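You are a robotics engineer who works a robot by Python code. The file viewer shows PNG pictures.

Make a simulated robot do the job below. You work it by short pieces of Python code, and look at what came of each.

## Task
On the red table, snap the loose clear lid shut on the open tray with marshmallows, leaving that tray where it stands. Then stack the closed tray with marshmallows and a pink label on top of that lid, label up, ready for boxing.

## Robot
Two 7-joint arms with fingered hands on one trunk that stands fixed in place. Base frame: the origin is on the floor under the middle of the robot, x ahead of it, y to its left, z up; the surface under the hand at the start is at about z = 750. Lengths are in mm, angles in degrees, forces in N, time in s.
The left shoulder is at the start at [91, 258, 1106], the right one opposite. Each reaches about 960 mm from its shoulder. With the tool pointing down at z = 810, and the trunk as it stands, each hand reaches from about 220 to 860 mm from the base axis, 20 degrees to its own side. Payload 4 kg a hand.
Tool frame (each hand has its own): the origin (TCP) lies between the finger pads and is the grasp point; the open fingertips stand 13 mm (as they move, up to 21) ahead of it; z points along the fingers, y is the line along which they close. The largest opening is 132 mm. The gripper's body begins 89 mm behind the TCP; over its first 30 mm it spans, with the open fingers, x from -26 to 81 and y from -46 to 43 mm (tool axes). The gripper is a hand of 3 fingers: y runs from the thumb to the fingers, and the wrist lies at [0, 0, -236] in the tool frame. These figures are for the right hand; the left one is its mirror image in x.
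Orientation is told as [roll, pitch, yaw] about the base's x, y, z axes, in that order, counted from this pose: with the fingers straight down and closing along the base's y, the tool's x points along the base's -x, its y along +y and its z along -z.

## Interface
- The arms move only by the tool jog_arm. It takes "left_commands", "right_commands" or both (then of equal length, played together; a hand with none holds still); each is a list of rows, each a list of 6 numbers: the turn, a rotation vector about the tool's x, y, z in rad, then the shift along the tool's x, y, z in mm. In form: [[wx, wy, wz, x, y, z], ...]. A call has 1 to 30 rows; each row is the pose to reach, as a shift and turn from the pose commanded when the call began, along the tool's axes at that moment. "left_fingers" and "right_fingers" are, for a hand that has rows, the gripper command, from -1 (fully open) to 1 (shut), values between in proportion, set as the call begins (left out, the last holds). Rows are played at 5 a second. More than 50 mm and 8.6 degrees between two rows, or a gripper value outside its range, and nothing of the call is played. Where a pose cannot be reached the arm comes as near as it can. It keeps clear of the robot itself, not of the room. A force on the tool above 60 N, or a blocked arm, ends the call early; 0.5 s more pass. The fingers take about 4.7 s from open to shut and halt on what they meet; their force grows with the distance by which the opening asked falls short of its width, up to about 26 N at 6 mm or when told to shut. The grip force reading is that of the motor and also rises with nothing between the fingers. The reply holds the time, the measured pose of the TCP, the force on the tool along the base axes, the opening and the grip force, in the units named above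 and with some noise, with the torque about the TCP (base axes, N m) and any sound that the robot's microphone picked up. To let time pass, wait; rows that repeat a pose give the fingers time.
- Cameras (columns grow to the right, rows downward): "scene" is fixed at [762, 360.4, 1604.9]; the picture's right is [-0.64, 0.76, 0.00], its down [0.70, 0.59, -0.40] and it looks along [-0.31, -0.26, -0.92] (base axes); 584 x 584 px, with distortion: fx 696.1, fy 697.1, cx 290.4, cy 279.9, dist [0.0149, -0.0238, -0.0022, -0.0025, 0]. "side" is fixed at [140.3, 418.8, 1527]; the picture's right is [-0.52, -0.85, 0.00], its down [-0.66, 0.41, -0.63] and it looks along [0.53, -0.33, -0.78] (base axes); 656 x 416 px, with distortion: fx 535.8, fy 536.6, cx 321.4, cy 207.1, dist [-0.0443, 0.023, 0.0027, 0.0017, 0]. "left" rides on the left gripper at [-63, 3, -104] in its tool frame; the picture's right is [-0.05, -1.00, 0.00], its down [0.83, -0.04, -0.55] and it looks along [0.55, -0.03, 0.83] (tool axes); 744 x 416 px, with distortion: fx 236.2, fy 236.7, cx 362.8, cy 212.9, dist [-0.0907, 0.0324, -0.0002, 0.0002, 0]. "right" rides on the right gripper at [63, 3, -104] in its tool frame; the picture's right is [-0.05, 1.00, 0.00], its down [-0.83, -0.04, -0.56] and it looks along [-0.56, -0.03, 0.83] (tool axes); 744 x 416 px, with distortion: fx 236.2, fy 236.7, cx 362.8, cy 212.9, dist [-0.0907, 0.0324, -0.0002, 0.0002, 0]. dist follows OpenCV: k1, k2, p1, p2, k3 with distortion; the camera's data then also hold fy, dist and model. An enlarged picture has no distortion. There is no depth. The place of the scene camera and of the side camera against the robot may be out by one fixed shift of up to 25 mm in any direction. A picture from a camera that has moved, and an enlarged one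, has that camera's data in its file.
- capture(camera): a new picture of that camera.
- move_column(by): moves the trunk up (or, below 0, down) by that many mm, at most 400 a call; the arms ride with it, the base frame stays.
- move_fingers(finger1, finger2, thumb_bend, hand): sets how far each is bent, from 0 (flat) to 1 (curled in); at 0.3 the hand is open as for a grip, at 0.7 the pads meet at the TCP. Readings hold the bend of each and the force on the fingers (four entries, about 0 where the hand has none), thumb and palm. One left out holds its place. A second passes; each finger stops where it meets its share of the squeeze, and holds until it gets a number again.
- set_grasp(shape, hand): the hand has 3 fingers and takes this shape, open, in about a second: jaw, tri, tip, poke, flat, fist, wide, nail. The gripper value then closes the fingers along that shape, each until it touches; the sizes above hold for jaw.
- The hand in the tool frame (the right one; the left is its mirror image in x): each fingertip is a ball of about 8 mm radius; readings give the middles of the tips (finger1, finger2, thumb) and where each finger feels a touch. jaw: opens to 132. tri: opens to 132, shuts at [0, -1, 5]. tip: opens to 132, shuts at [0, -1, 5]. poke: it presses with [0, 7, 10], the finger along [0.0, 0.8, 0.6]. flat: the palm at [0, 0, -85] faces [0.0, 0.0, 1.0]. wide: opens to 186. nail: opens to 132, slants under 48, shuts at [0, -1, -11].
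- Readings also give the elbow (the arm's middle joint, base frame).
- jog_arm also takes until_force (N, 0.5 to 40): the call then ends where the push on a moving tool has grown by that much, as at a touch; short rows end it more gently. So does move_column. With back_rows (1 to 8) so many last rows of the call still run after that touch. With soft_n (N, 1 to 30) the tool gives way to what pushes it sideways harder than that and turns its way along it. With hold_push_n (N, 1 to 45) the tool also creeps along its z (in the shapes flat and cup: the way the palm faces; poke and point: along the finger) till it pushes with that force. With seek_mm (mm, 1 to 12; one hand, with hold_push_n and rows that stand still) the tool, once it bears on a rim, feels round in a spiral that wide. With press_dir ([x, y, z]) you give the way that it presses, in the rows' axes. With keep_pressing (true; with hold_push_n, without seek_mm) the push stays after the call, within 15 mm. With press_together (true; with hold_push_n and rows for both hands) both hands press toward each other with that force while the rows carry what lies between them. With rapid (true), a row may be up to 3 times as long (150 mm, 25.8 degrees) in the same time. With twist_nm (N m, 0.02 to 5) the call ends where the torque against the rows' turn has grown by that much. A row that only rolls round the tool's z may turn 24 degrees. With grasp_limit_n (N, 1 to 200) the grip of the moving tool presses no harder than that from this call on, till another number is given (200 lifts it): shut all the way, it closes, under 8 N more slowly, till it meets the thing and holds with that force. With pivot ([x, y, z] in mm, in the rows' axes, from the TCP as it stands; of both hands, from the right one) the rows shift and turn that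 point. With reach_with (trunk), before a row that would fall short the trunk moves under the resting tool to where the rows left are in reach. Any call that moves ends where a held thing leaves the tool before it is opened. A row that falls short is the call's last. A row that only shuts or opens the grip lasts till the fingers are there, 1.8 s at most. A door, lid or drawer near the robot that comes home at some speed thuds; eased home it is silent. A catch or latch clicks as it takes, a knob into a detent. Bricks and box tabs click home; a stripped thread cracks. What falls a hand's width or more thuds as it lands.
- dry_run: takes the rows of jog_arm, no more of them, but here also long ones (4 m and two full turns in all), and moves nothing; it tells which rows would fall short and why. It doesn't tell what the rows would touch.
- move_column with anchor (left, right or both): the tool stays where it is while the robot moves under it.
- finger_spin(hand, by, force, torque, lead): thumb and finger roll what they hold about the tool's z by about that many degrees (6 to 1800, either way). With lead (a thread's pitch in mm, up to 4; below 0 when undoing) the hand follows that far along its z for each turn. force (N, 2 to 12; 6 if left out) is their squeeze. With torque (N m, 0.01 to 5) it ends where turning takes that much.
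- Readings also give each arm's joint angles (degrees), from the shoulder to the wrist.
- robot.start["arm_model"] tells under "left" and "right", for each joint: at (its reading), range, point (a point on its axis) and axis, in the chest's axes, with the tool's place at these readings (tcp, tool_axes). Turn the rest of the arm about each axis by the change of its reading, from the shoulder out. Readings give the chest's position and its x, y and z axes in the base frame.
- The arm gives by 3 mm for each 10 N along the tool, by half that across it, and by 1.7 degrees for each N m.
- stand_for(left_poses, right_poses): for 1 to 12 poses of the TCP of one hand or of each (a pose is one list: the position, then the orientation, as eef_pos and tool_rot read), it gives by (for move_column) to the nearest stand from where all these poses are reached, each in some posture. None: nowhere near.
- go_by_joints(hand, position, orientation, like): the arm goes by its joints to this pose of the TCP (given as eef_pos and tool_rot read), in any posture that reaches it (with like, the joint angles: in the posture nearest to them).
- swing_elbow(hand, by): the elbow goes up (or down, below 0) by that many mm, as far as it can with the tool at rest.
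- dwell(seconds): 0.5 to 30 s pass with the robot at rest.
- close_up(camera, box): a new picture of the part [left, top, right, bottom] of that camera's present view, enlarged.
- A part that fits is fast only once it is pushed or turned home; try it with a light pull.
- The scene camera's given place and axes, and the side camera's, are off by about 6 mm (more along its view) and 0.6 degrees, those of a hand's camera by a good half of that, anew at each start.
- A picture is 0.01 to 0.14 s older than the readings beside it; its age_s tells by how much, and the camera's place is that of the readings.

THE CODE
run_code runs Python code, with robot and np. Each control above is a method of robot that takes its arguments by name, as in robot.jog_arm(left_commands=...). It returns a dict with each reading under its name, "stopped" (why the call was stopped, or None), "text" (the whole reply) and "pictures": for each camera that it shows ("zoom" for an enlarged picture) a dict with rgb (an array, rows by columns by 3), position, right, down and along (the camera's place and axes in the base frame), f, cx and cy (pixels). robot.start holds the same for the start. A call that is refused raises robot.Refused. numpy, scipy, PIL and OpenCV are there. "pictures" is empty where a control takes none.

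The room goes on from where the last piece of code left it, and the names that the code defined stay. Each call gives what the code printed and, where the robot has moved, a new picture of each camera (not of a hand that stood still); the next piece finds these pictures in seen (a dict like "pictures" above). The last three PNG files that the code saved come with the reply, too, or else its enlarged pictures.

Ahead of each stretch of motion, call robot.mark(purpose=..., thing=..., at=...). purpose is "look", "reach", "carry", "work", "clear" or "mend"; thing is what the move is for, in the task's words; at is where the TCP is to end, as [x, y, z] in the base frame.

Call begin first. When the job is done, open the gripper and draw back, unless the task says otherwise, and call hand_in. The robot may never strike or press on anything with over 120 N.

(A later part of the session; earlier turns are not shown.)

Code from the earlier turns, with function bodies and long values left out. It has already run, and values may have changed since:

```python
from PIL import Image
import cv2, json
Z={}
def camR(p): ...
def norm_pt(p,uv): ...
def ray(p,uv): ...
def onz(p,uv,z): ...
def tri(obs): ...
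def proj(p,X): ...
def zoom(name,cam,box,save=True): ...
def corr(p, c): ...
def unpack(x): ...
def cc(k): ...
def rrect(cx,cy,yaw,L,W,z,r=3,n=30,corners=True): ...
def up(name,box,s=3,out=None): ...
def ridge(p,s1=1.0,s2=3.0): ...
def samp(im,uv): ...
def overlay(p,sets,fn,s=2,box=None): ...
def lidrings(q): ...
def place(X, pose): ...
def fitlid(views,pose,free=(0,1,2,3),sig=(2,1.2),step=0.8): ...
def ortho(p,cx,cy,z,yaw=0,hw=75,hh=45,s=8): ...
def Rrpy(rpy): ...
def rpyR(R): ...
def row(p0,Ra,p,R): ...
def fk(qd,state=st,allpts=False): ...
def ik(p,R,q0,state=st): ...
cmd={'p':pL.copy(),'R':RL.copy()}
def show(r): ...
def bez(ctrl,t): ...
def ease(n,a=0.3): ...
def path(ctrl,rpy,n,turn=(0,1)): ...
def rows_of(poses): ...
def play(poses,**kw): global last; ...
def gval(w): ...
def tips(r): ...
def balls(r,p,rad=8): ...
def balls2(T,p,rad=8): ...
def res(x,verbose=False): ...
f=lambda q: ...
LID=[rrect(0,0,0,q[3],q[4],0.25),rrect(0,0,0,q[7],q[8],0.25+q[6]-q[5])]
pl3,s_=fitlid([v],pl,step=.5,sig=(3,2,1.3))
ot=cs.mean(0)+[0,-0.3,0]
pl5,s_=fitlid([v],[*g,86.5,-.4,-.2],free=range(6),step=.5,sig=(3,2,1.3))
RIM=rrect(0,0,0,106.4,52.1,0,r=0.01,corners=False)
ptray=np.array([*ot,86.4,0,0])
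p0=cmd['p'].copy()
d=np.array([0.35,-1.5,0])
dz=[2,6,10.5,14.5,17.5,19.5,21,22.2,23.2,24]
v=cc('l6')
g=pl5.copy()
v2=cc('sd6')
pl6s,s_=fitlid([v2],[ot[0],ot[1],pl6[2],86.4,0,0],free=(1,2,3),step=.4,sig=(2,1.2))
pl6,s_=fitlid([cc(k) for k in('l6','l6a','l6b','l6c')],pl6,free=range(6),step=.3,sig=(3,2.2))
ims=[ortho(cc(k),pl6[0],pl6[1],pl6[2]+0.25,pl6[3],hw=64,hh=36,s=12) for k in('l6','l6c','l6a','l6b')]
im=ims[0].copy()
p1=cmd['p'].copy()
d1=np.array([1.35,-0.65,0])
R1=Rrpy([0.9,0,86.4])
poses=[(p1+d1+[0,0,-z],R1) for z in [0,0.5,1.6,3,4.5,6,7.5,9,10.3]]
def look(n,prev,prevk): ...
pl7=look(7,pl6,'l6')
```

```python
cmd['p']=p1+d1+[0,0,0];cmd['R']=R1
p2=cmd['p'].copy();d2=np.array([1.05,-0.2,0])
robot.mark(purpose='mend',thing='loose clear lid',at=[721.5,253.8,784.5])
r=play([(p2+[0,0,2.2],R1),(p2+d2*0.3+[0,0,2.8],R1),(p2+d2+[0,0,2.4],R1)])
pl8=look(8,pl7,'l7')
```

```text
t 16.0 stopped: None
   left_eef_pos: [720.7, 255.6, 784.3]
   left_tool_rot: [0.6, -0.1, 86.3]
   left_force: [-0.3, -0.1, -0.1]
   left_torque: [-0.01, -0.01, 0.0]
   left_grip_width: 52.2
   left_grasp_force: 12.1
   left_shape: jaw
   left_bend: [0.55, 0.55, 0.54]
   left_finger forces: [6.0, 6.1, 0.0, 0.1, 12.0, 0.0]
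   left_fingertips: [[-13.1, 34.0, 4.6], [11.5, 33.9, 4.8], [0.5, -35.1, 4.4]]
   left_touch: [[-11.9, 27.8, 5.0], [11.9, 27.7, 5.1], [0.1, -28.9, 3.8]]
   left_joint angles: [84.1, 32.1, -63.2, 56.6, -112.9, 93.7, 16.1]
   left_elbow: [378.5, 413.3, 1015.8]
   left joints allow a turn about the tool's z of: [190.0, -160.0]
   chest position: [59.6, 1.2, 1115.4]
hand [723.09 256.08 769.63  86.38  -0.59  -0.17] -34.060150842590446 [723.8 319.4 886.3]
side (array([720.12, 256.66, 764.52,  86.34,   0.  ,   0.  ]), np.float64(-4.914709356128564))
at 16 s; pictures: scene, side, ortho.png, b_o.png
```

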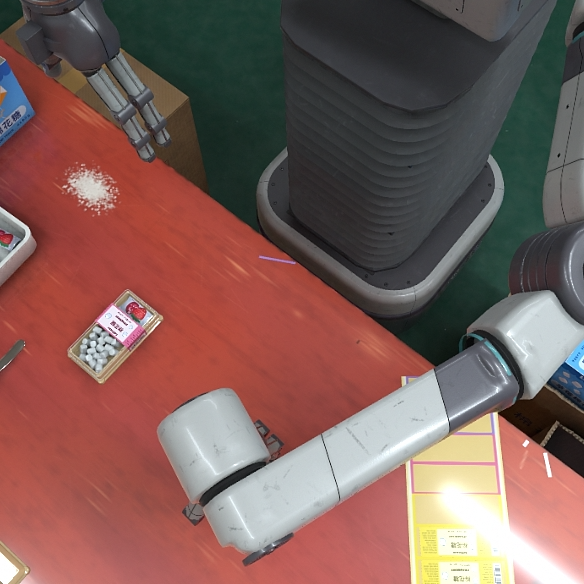

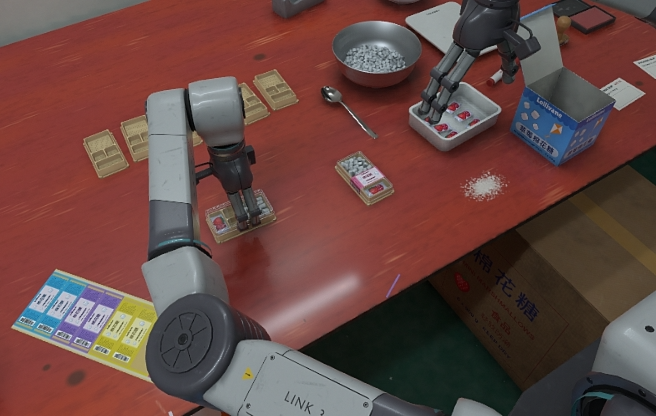

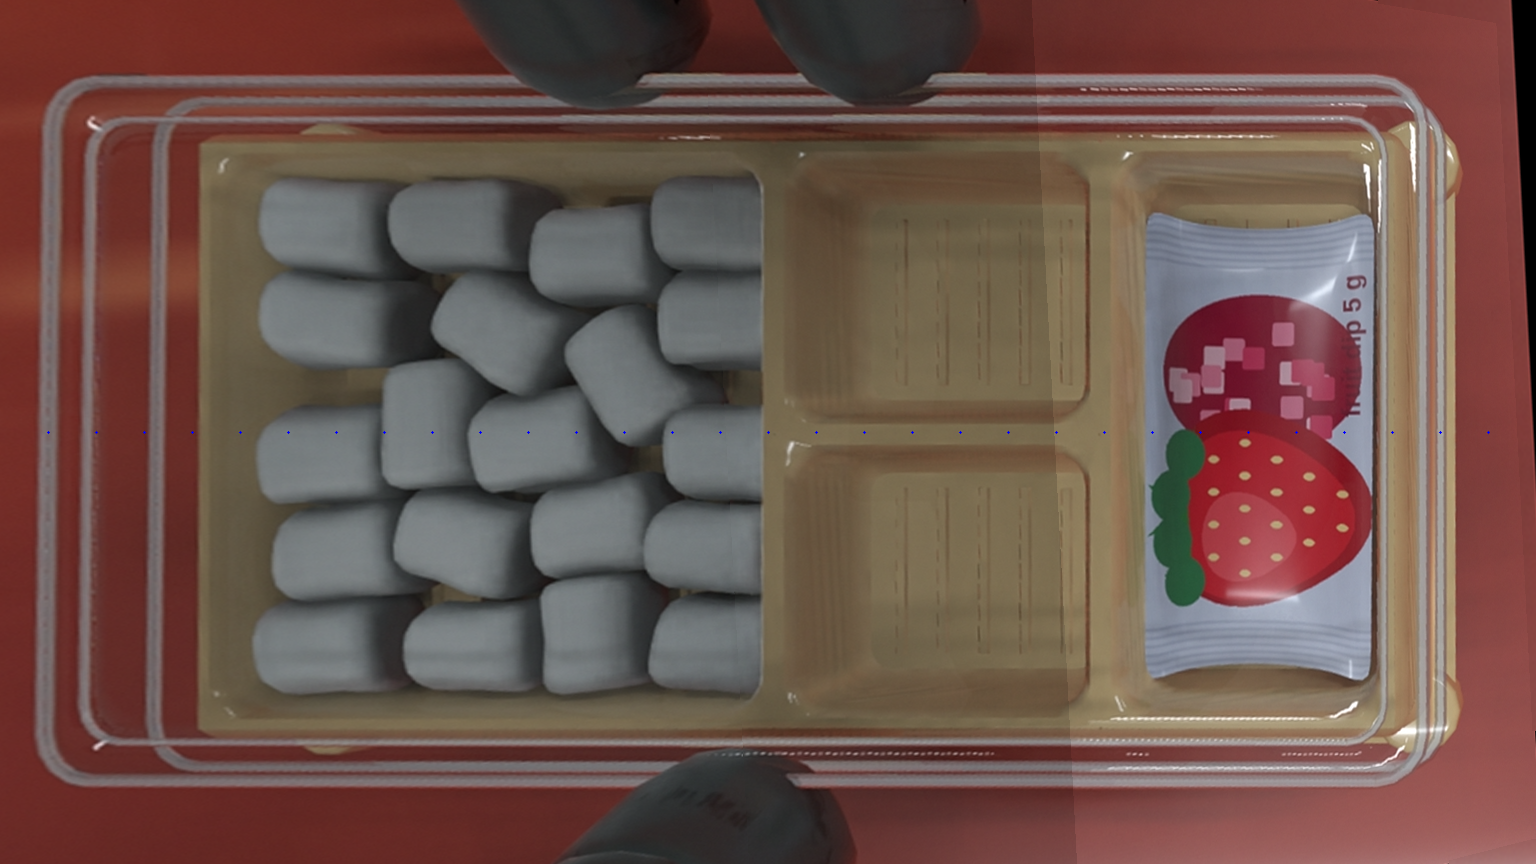

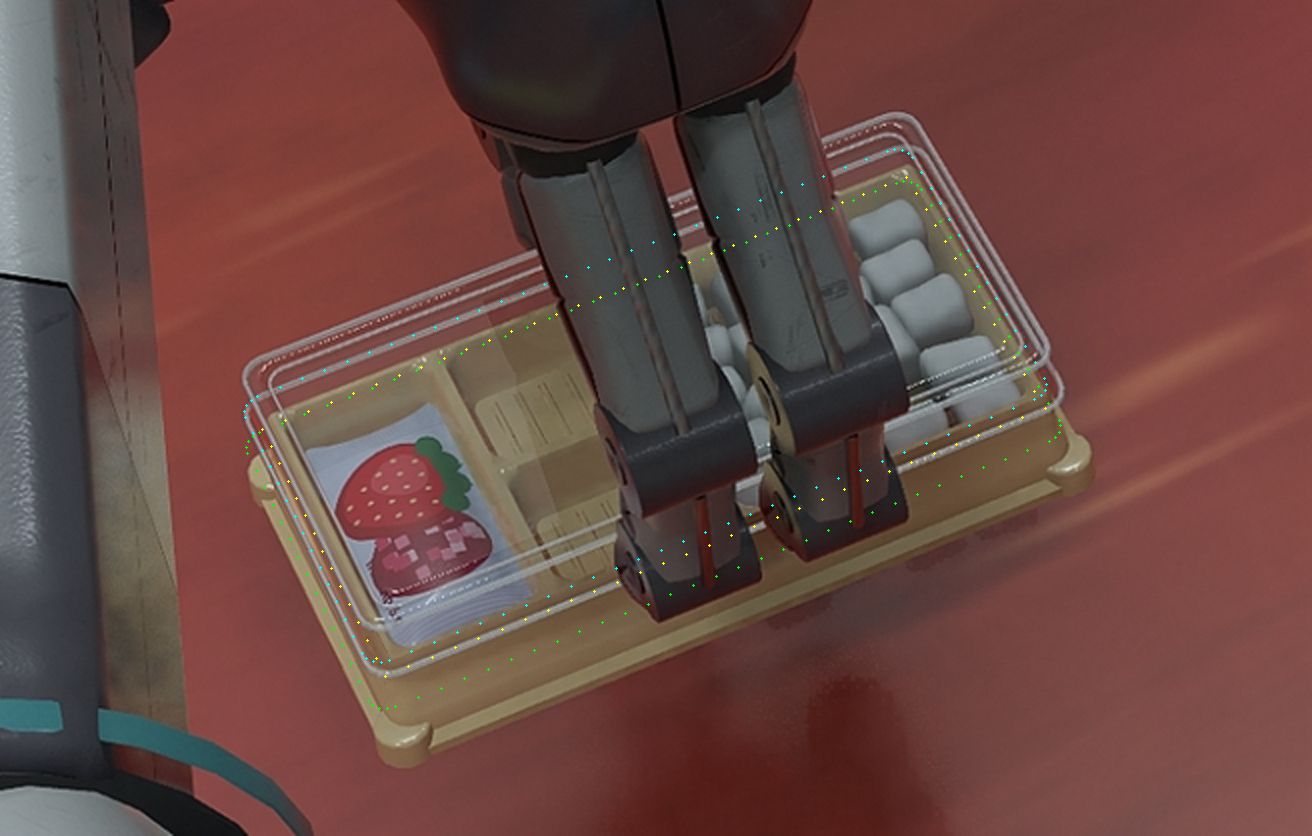

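```python
robot.mark(purpose='carry',thing='loose clear lid',at=[721.3,254.3,774])
p3=cmd['p'].copy()
r=play([(p3+[0,-0.4,-1.2],R1),(p3+[0,-0.5,-2.0],R1)])
pl9=look(9,pl8,'l8')
```

```text
t 16.5 stopped: None
   left_eef_pos: [722.0, 254.5, 780.5]
   left_tool_rot: [0.6, -0.1, 86.3]
   left_force: [0.6, 0.1, -0.5]
   left_torque: [-0.02, -0.02, -0.02]
   left_grip_width: 52.2
   left_grasp_force: 11.7
   left_shape: jaw
   left_bend: [0.55, 0.55, 0.54]
   left_finger forces: [6.1, 6.1, 0.0, 0.0, 12.0, 0.1]
   left_fingertips: [[-13.1, 34.0, 4.6], [11.5, 33.9, 4.8], [0.5, -35.1, 4.4]]
   left_touch: [[-12.2, 27.3, 4.7], [12.8, 27.4, 5.8], [0.4, -29.3, 4.0]]
   left_joint angles: [84.0, 32.0, -63.2, 56.7, -112.9, 93.5, 16.3]
   left_elbow: [379.7, 413.3, 1014.0]
   left joints allow a turn about the tool's z of: [190.0, -160.0]
   chest position: [59.6, 1.2, 1115.4]
hand [723.58 253.66 768.46  86.43  -0.61  -0.23] -32.94863118219335 [724.2 316.9 885.2]
side (array([720.12, 254.72, 771.22,  86.35,   0.  ,   0.  ]), np.float64(-15.714293577575718))
at 17 s; pictures: scene, side, ortho.png, b_o.png
```

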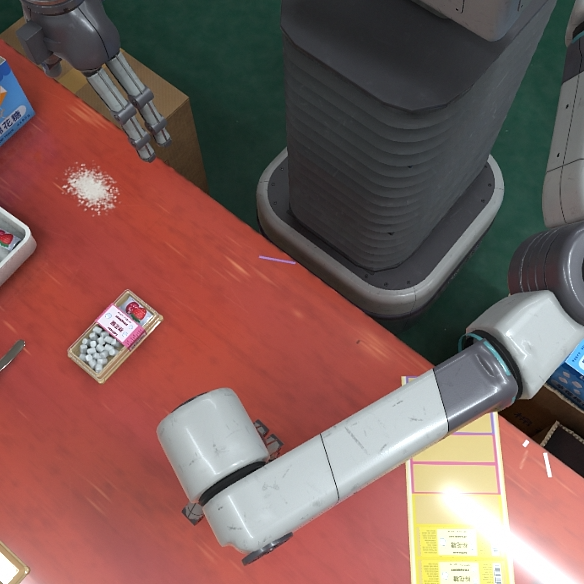

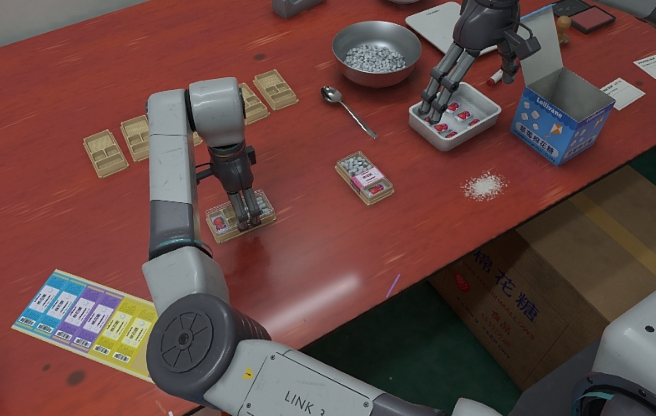

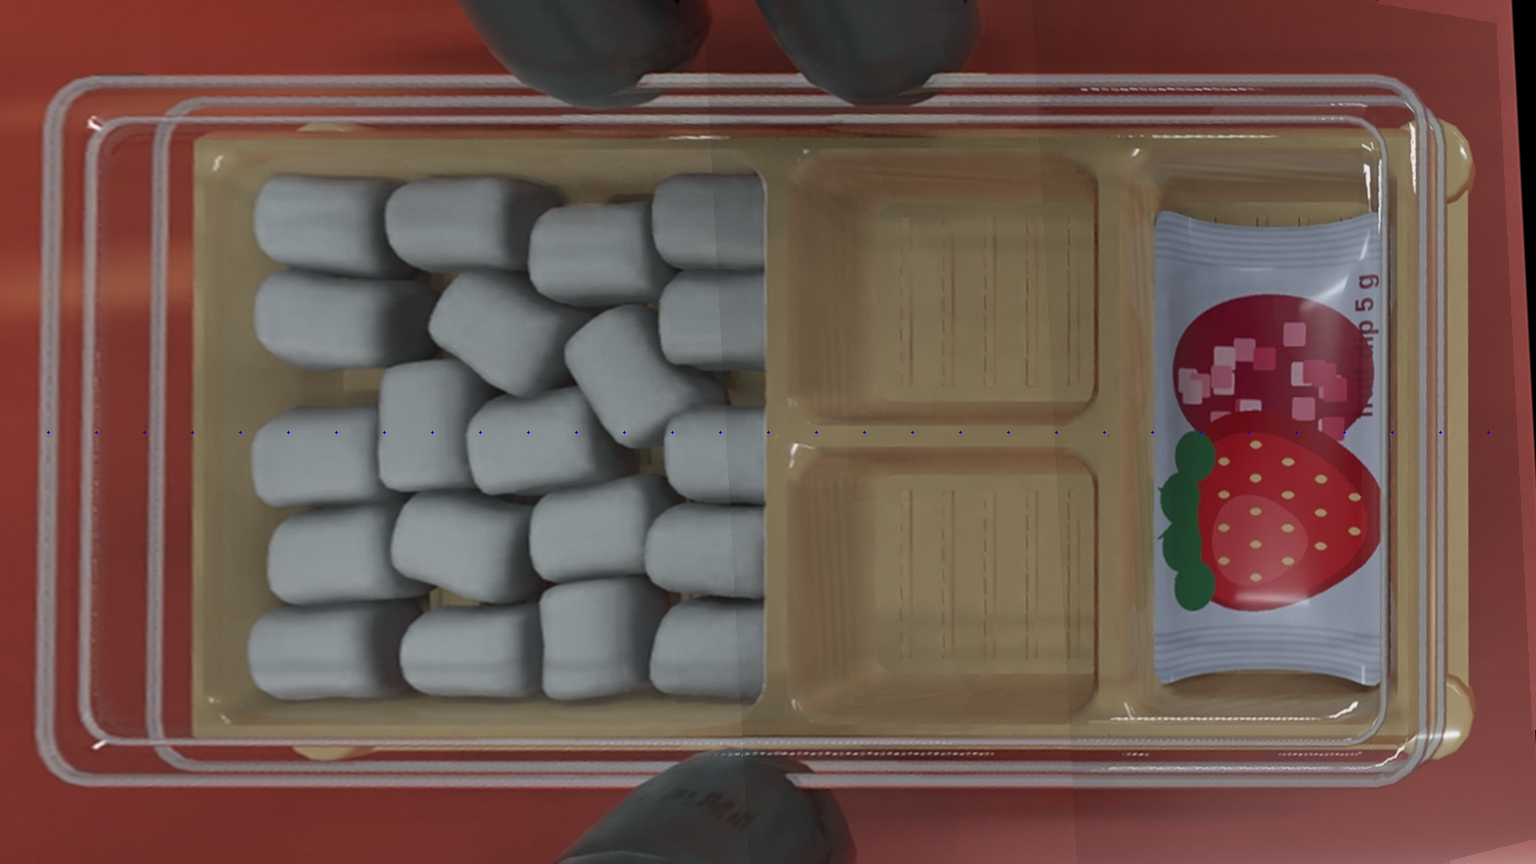

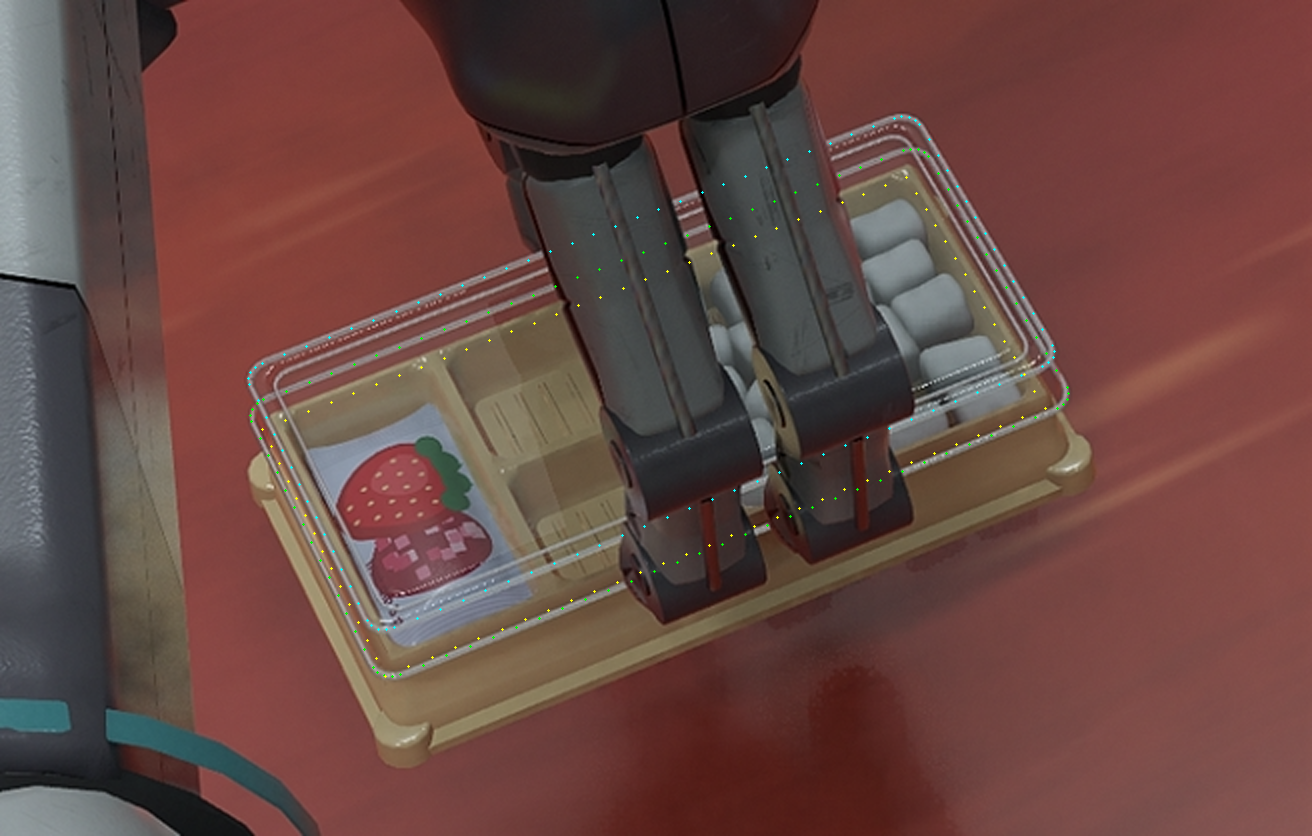

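```python
robot.mark(purpose='work',thing='loose clear lid',at=[721.5,254.5,773])
p4=cmd['p'].copy()
r=play([(p4+[0,0,-z],R1) for z in [1,2.5,4,5.5,7,8.3,9.5,10.5]],until_force=7)
pl10=look(10,pl9,'l9')
```

```text
t 18.5 stopped: None
   left_eef_pos: [722.1, 255.1, 773.5]
   left_tool_rot: [0.5, -0.1, 86.3]
   left_force: [-1.5, 0.6, 5.2]
   left_torque: [-0.02, 0.0, 0.0]
   left_grip_width: 51.8
   left_grasp_force: 12.0
   left_shape: jaw
   left_bend: [0.55, 0.55, 0.54]
   left_finger forces: [6.9, 6.9, 0.0, 0.0, 12.3, 0.1]
   left_fingertips: [[-12.5, 34.0, 6.0], [11.6, 33.0, 5.0], [-0.1, -36.1, 3.7]]
   left_touch: [[-12.1, 26.4, 5.3], [12.2, 27.5, 4.7], [0.2, -29.2, 4.2]]
   left_joint angles: [83.3, 31.8, -63.4, 56.1, -113.1, 92.5, 16.0]
   left_elbow: [379.8, 413.2, 1012.1]
   left joints allow a turn about the tool's z of: [190.0, -160.0]
   chest position: [58.2, 0.2, 1115.5]
   heard: snap
hand [723.26 255.71 760.58  86.34  -9.32  -0.22] -24.78500727648833 [723.2 317.4 875.6]
side (array([720.12, 256.89, 761.96,  86.29,   0.  ,   0.  ]), np.float64(-7.469310337332556))
at 19 s; pictures: scene, left, side, ortho.png, b_o.png
```

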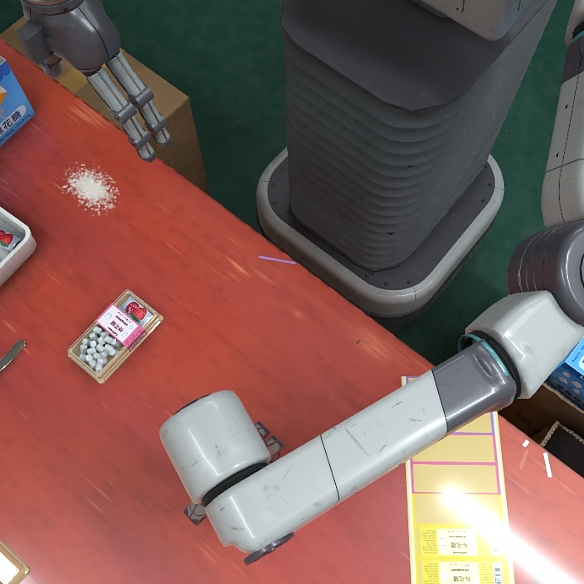

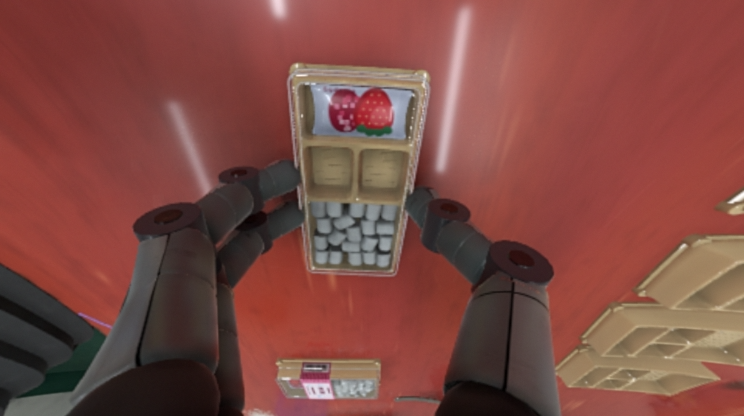

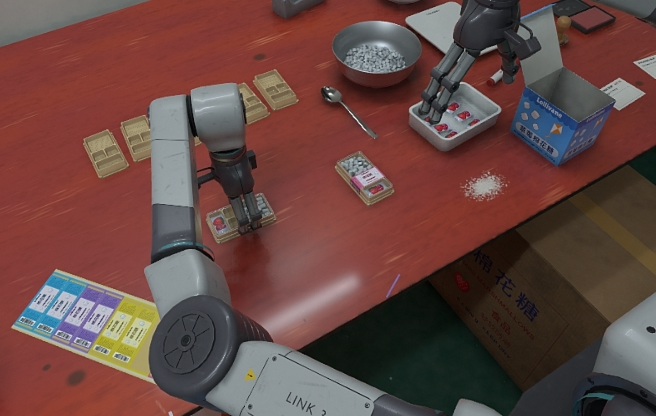

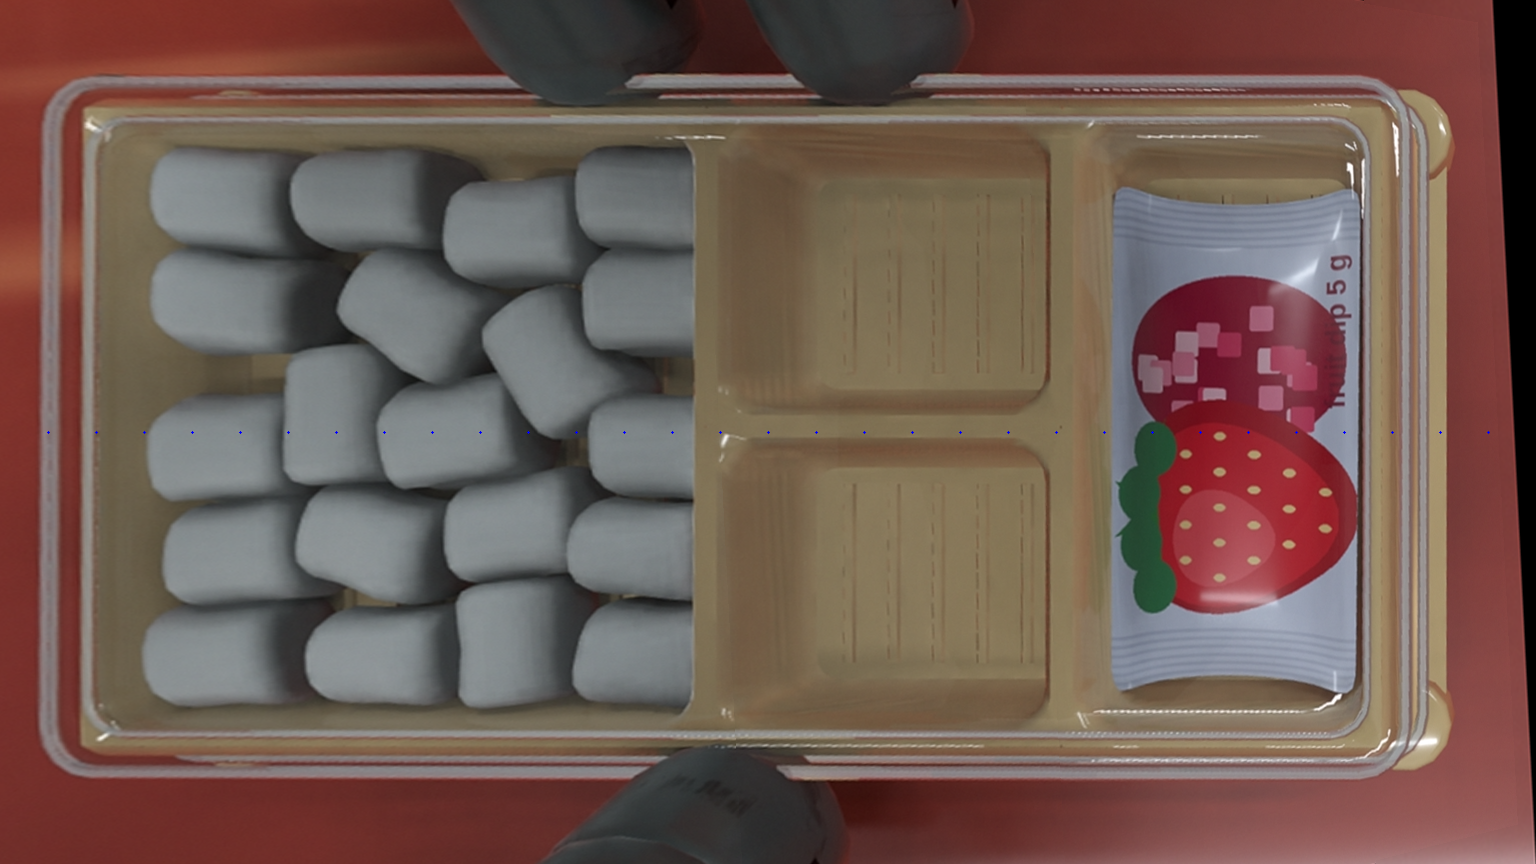

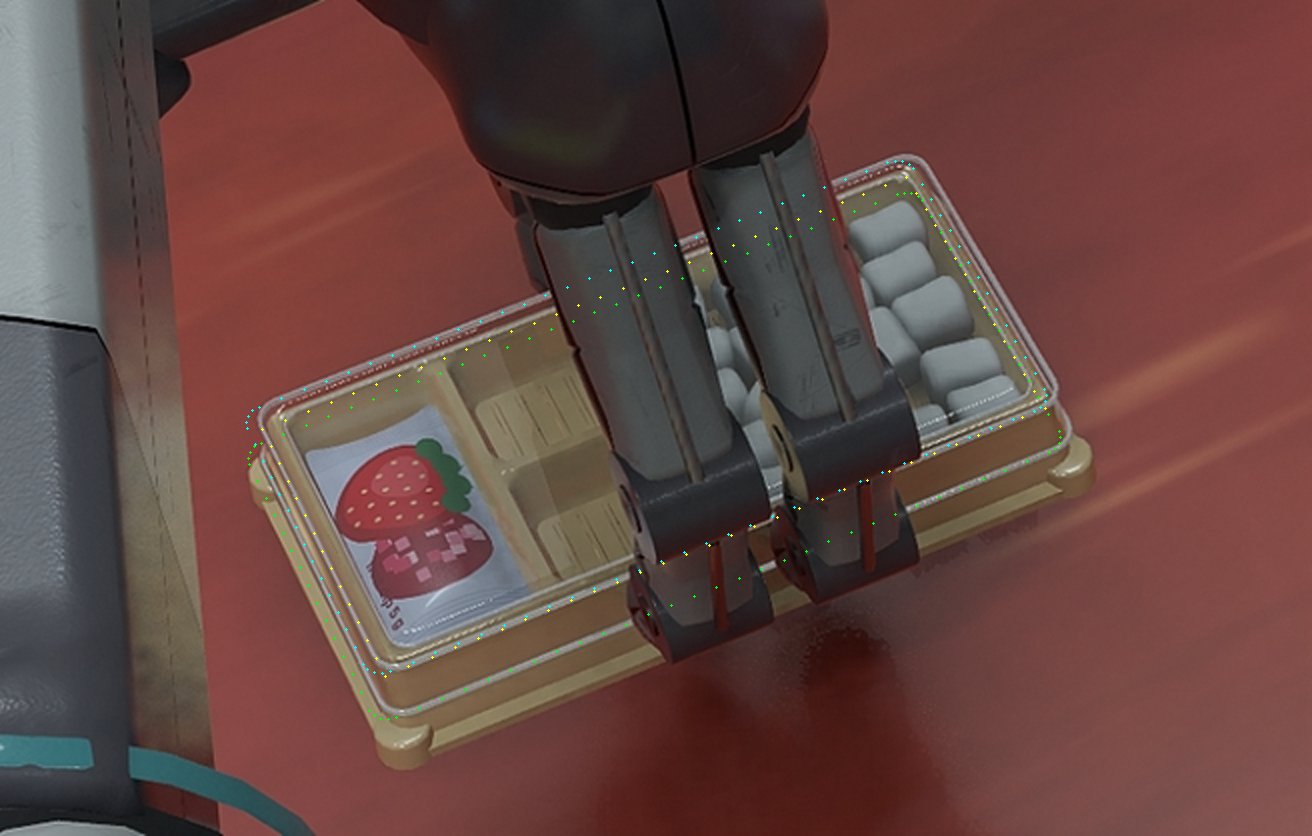

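```python
v2=cc('sd10')
best=min((fitlid([v2],[721.5,255,z,86.4,0,0],free=(1,2,3,4,5),step=.4,sig=(1.5,1.1)) for z in (760,761,762)),key=lambda a:a[1]);print('side',best)
robot.mark(purpose='work',thing='clear lid on the open tray (light pull to check the snap)',at=[721.8,255,778.5])
p5=cmd['p'].copy()
r=play([(p5+[0,-0.1*z,z],R1) for z in [2,4.5,6.5]],grasp_limit_n=6)
zoom('sd11','side',[185,180,295,250],False);zoom('l11','left',[170,55,580,285],False)
Image.fromarray(np.vstack([Z['sd10']['rgb'],Z['sd11']['rgb']])).resize((1312,1672),Image.LANCZOS).save('a_o.png')
Image.fromarray(np.hstack([Z['l10']['rgb'][:,180:510],Z['l11']['rgb'][:,180:510]])).resize((1320,834),Image.LANCZOS).save('b_o.png')
```

```text
side (array([721.5 , 254.43, 760.15,  86.15,  -0.26,   0.33]), np.float64(-11.731889610438884))
t 19.6 stopped: None
   left_eef_pos: [722.1, 252.3, 776.9]
   left_tool_rot: [0.6, -0.1, 86.3]
   left_force: [0.3, 0.5, -0.7]
   left_torque: [-0.03, 0.04, 0.04]
   left_grip_width: 51.9
   left_grasp_force: 5.9
   left_shape: jaw
   left_bend: [0.55, 0.55, 0.54]
   left_finger forces: [3.3, 3.4, 0.0, 0.1, 6.9, 0.0]
   left_fingertips: [[-12.5, 34.0, 6.0], [11.6, 33.0, 5.0], [-0.1, -36.1, 3.7]]
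   left_touch: [[-11.6, 27.2, 4.8], [12.4, 26.5, 5.3], [0.3, -29.7, 4.1]]
   left_joint angles: [83.7, 31.8, -63.4, 56.3, -113.0, 93.0, 16.2]
   left_elbow: [383.2, 414.5, 1014.7]
   left joints allow a turn about the tool's z of: [190.0, -160.0]
   chest position: [58.9, 1.4, 1114.8]
at 20 s; pictures: scene, left, side, a_o.png, b_o.png
```

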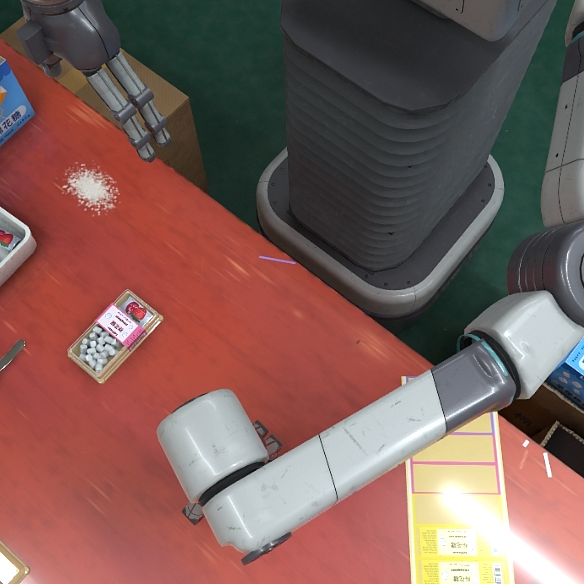

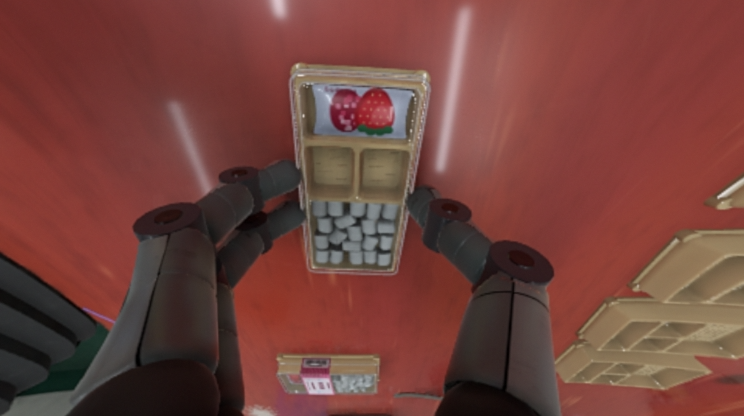

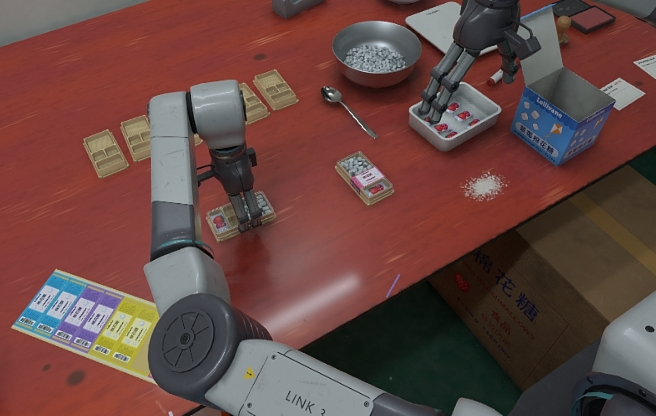

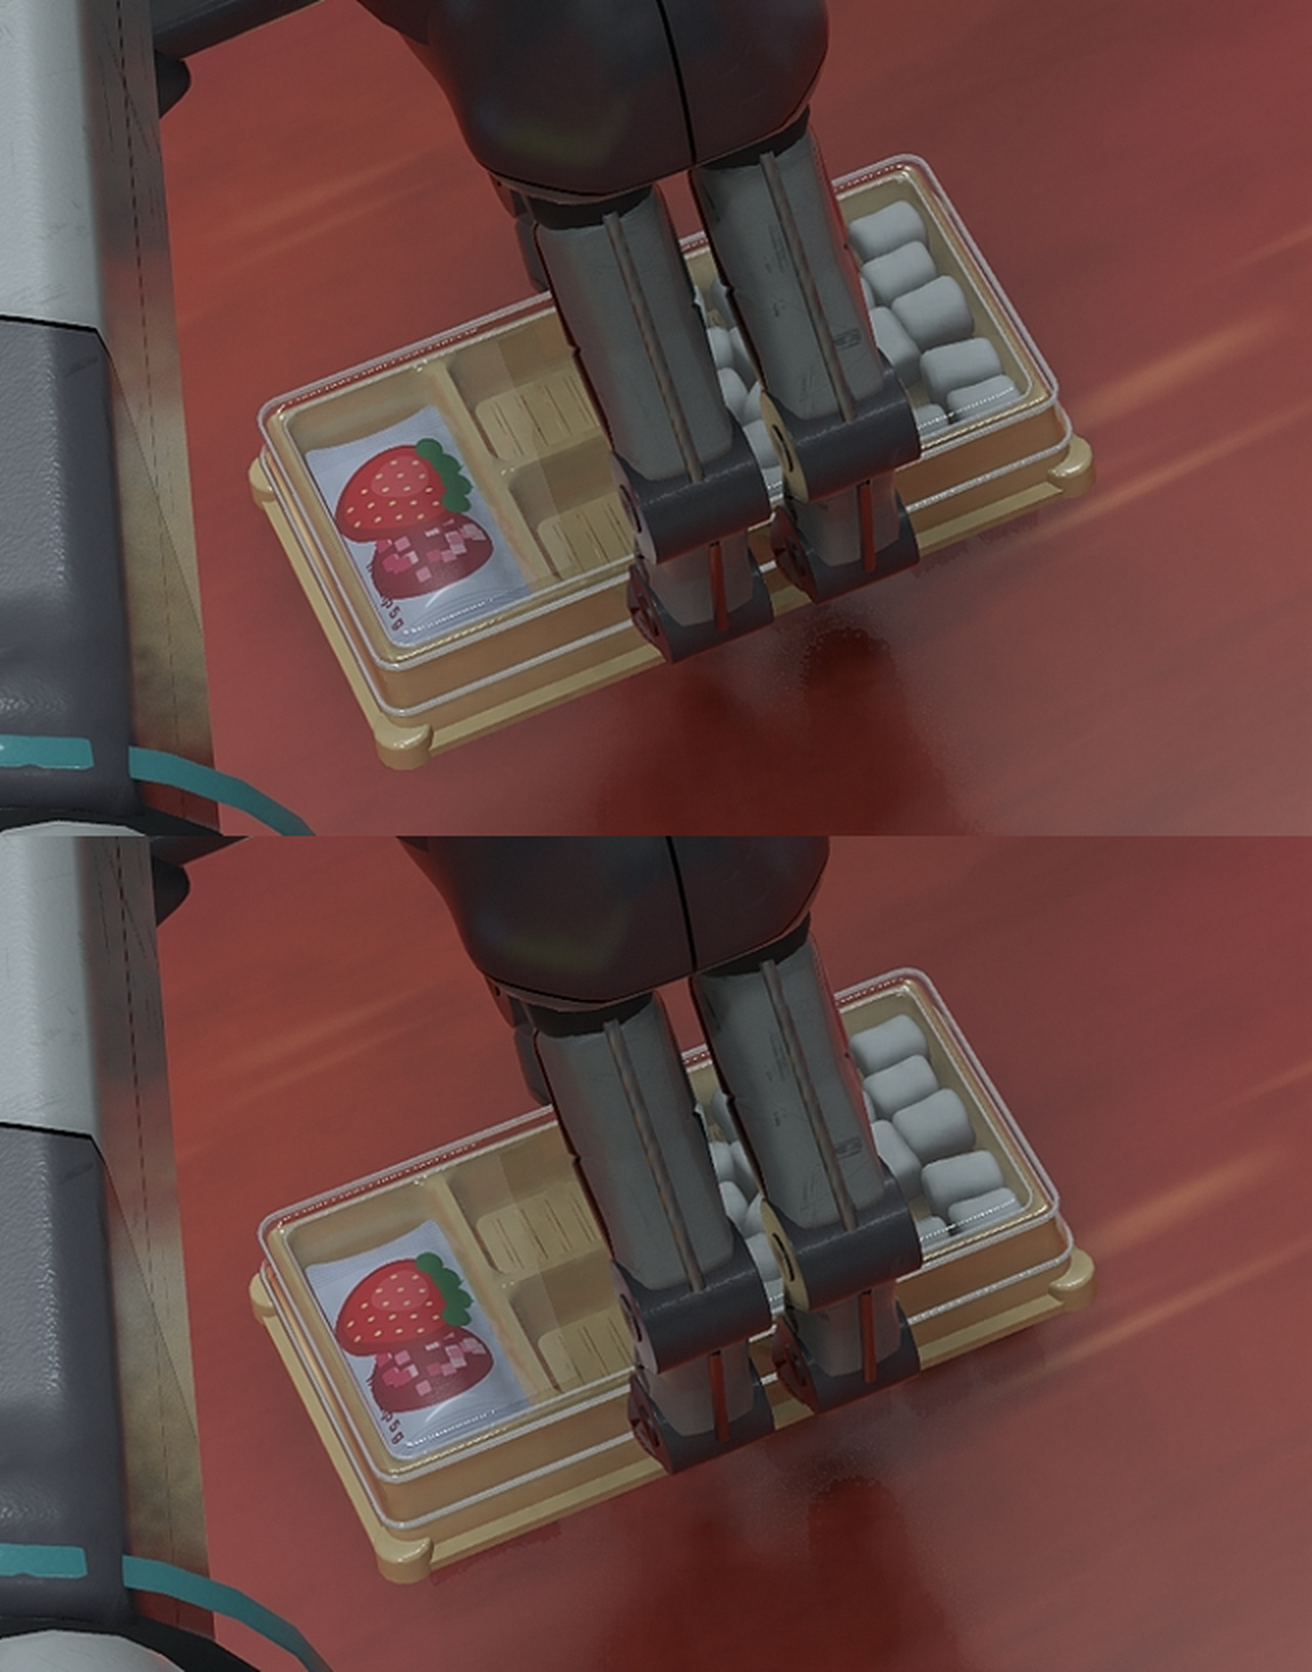

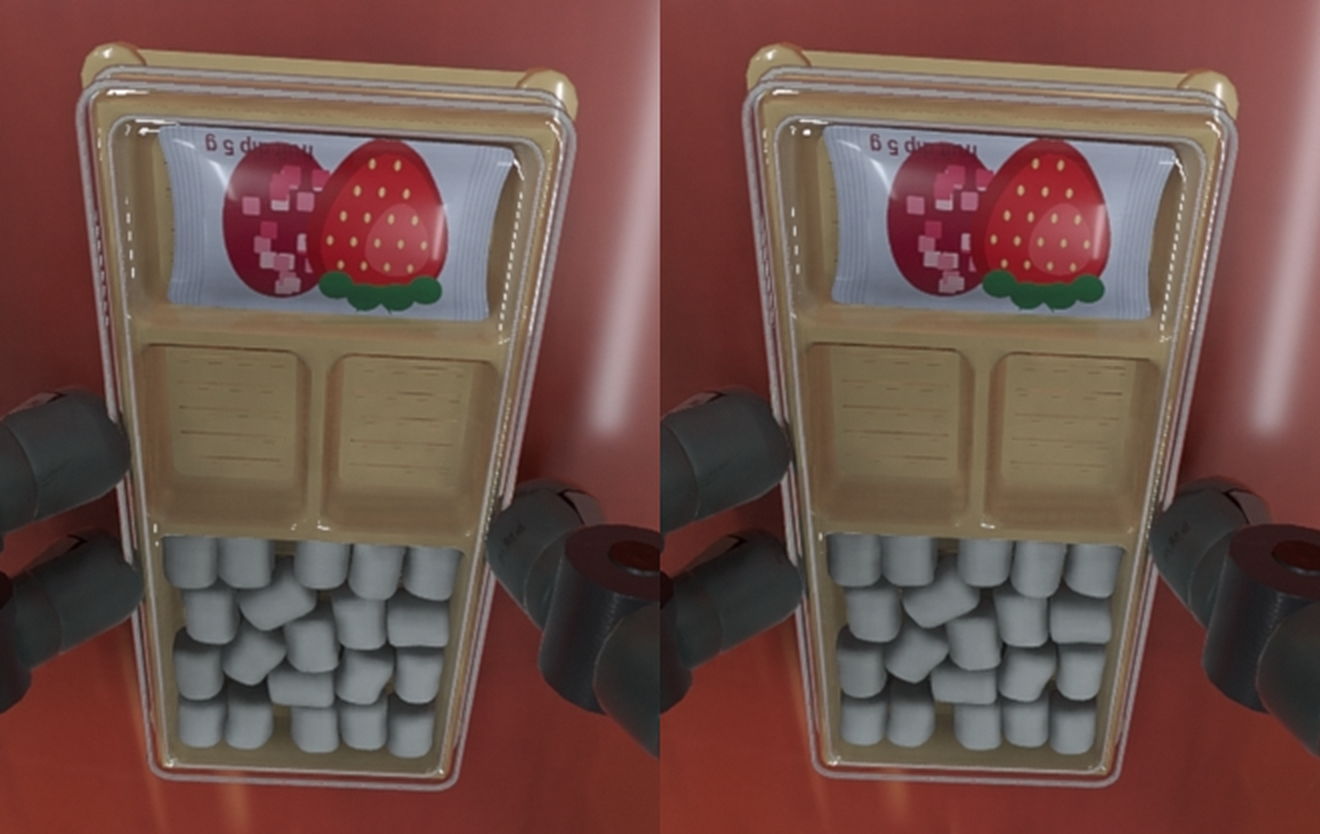

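```python
robot.mark(purpose='work',thing='tray with the snapped lid',at=[720,256,773.5])
p6=p5+[-1.4,1.8,0.8]
r=play(path([p6+[0,0,4],p6],[0.5,0,86.4],4))
assert r['stopped'] is None
robot.mark(purpose='clear',thing='clear lid',at=[720,256,773.5])
r=play([(cmd['p']+[0,0,0.5],cmd['R'])],left_fingers=gval(82))
print(cmd)
tg=np.array([685.3,10.2,768.0])
poses=path([cmd['p']+[0,0,70],cmd['p']+[0,-15,100],tg+[0,15,100],tg+[0,0,80],tg],[0,0,181],22,turn=(0.07,0.86))
for p,R in poses: print(p,rpyR(R)[2].round(1))
print(robot.dry_run(left_commands=rows_of(poses))['text'])
zoom('l12','left',[260,330,400,408],False)
pc=np.array([684.68,9.25,760.45,0.99,0,0]);overlay(cc('l12'),[place(x,pc) for x in LID],'a_o.png')
```

```text
t 20.8 stopped: None
   left_eef_pos: [720.9, 255.9, 772.9]
   left_tool_rot: [0.5, -0.1, 86.3]
   left_force: [0.4, -0.4, 2.3]
   left_torque: [0.01, 0.01, 0.01]
   left_grip_width: 52.8
   left_grasp_force: 6.3
   left_shape: jaw
   left_bend: [0.55, 0.55, 0.53]
   left_finger forces: [3.1, 3.1, 0.0, 0.0, 6.8, 0.1]
   left_fingertips: [[-12.5, 34.0, 6.0], [11.6, 33.0, 5.0], [0.1, -37.2, 4.1]]
   left_touch: [[-11.6, 26.9, 5.0], [10.5, 26.7, 4.5], [1.2, -30.4, 4.4]]
   left_joint angles: [83.2, 32.3, -63.4, 56.9, -112.9, 92.6, 16.2]
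   left_elbow: [376.7, 415.4, 1012.5]
   left joints allow a turn about the tool's z of: [190.0, -160.0]
   chest position: [58.6, 1.3, 1115.0]
t 22.2 stopped: None
   left_eef_pos: [720.0, 255.8, 772.6]
   left_tool_rot: [0.6, -0.1, 86.3]
   left_force: [0.0, -0.2, -0.2]
   left_torque: [0.03, -0.02, -0.02]
   left_grip_width: 79.9
   left_grasp_force: 0.1
   left_shape: jaw
   left_bend: [0.46, 0.46, 0.47]
   left_finger forces: [0.0, 0.0, 0.0, 0.1, 0.0, 0.0]
   left_fingertips: [[-12.5, 48.6, 4.8], [11.9, 47.5, 5.1], [0.3, -49.9, 5.1]]
   left_joint angles: [83.1, 32.3, -63.4, 56.9, -112.9, 92.6, 16.2]
   left_elbow: [376.7, 415.4, 1012.5]
   left joints allow a turn about the tool's z of: [190.0, -160.0]
   chest position: [59.0, 1.4, 1114.8]
{'p': array([719.76, 256.14, 770.63]), 'R': array([[-0.06, -1.  , -0.01],
       [-1.  ,  0.06,  0.  ],
       [ 0.  ,  0.01, -1.  ]])}
[719.76 256.13 773.17] 86.4
[719.75 255.97 780.38] 86.4
[719.67 255.03 791.81] 86.4
[719.29 251.55 806.45] 90.5
[718.18 242.72 821.83] 96.6
[716.18 227.93 834.44] 103.3
[713.64 209.84 843.16] 110.2
[710.88 190.55 848.89] 117.2
[708.01 170.77 852.53] 124.2
[705.1  150.77 854.58] 131.1
[702.17 130.67 855.27] 138.1
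[699.23 110.58 854.65] 145.0
[696.32  90.58 852.63] 152.0
[693.47  70.81 848.89] 159.0
[690.73  51.64 842.8 ] 165.9
[688.28  34.01 833.21] 172.9
[686.48  20.55 819.29] 179.6
[685.62  13.47 803.15] -179.0
[685.35  10.96 788.47] -179.0
[685.3   10.31 777.24] -179.0
[685.3   10.21 770.28] -179.0
[685.3  10.2 768. ] -179.0
every row is in reach
left fingertips at the last pose, as now bent (base frame): [[674.0, -38.0, 763.0], [698.0, -37.0, 763.0], [684.0, 60.0, 763.0]]
at 22 s; pictures: scene, left, side, a_o.png
```

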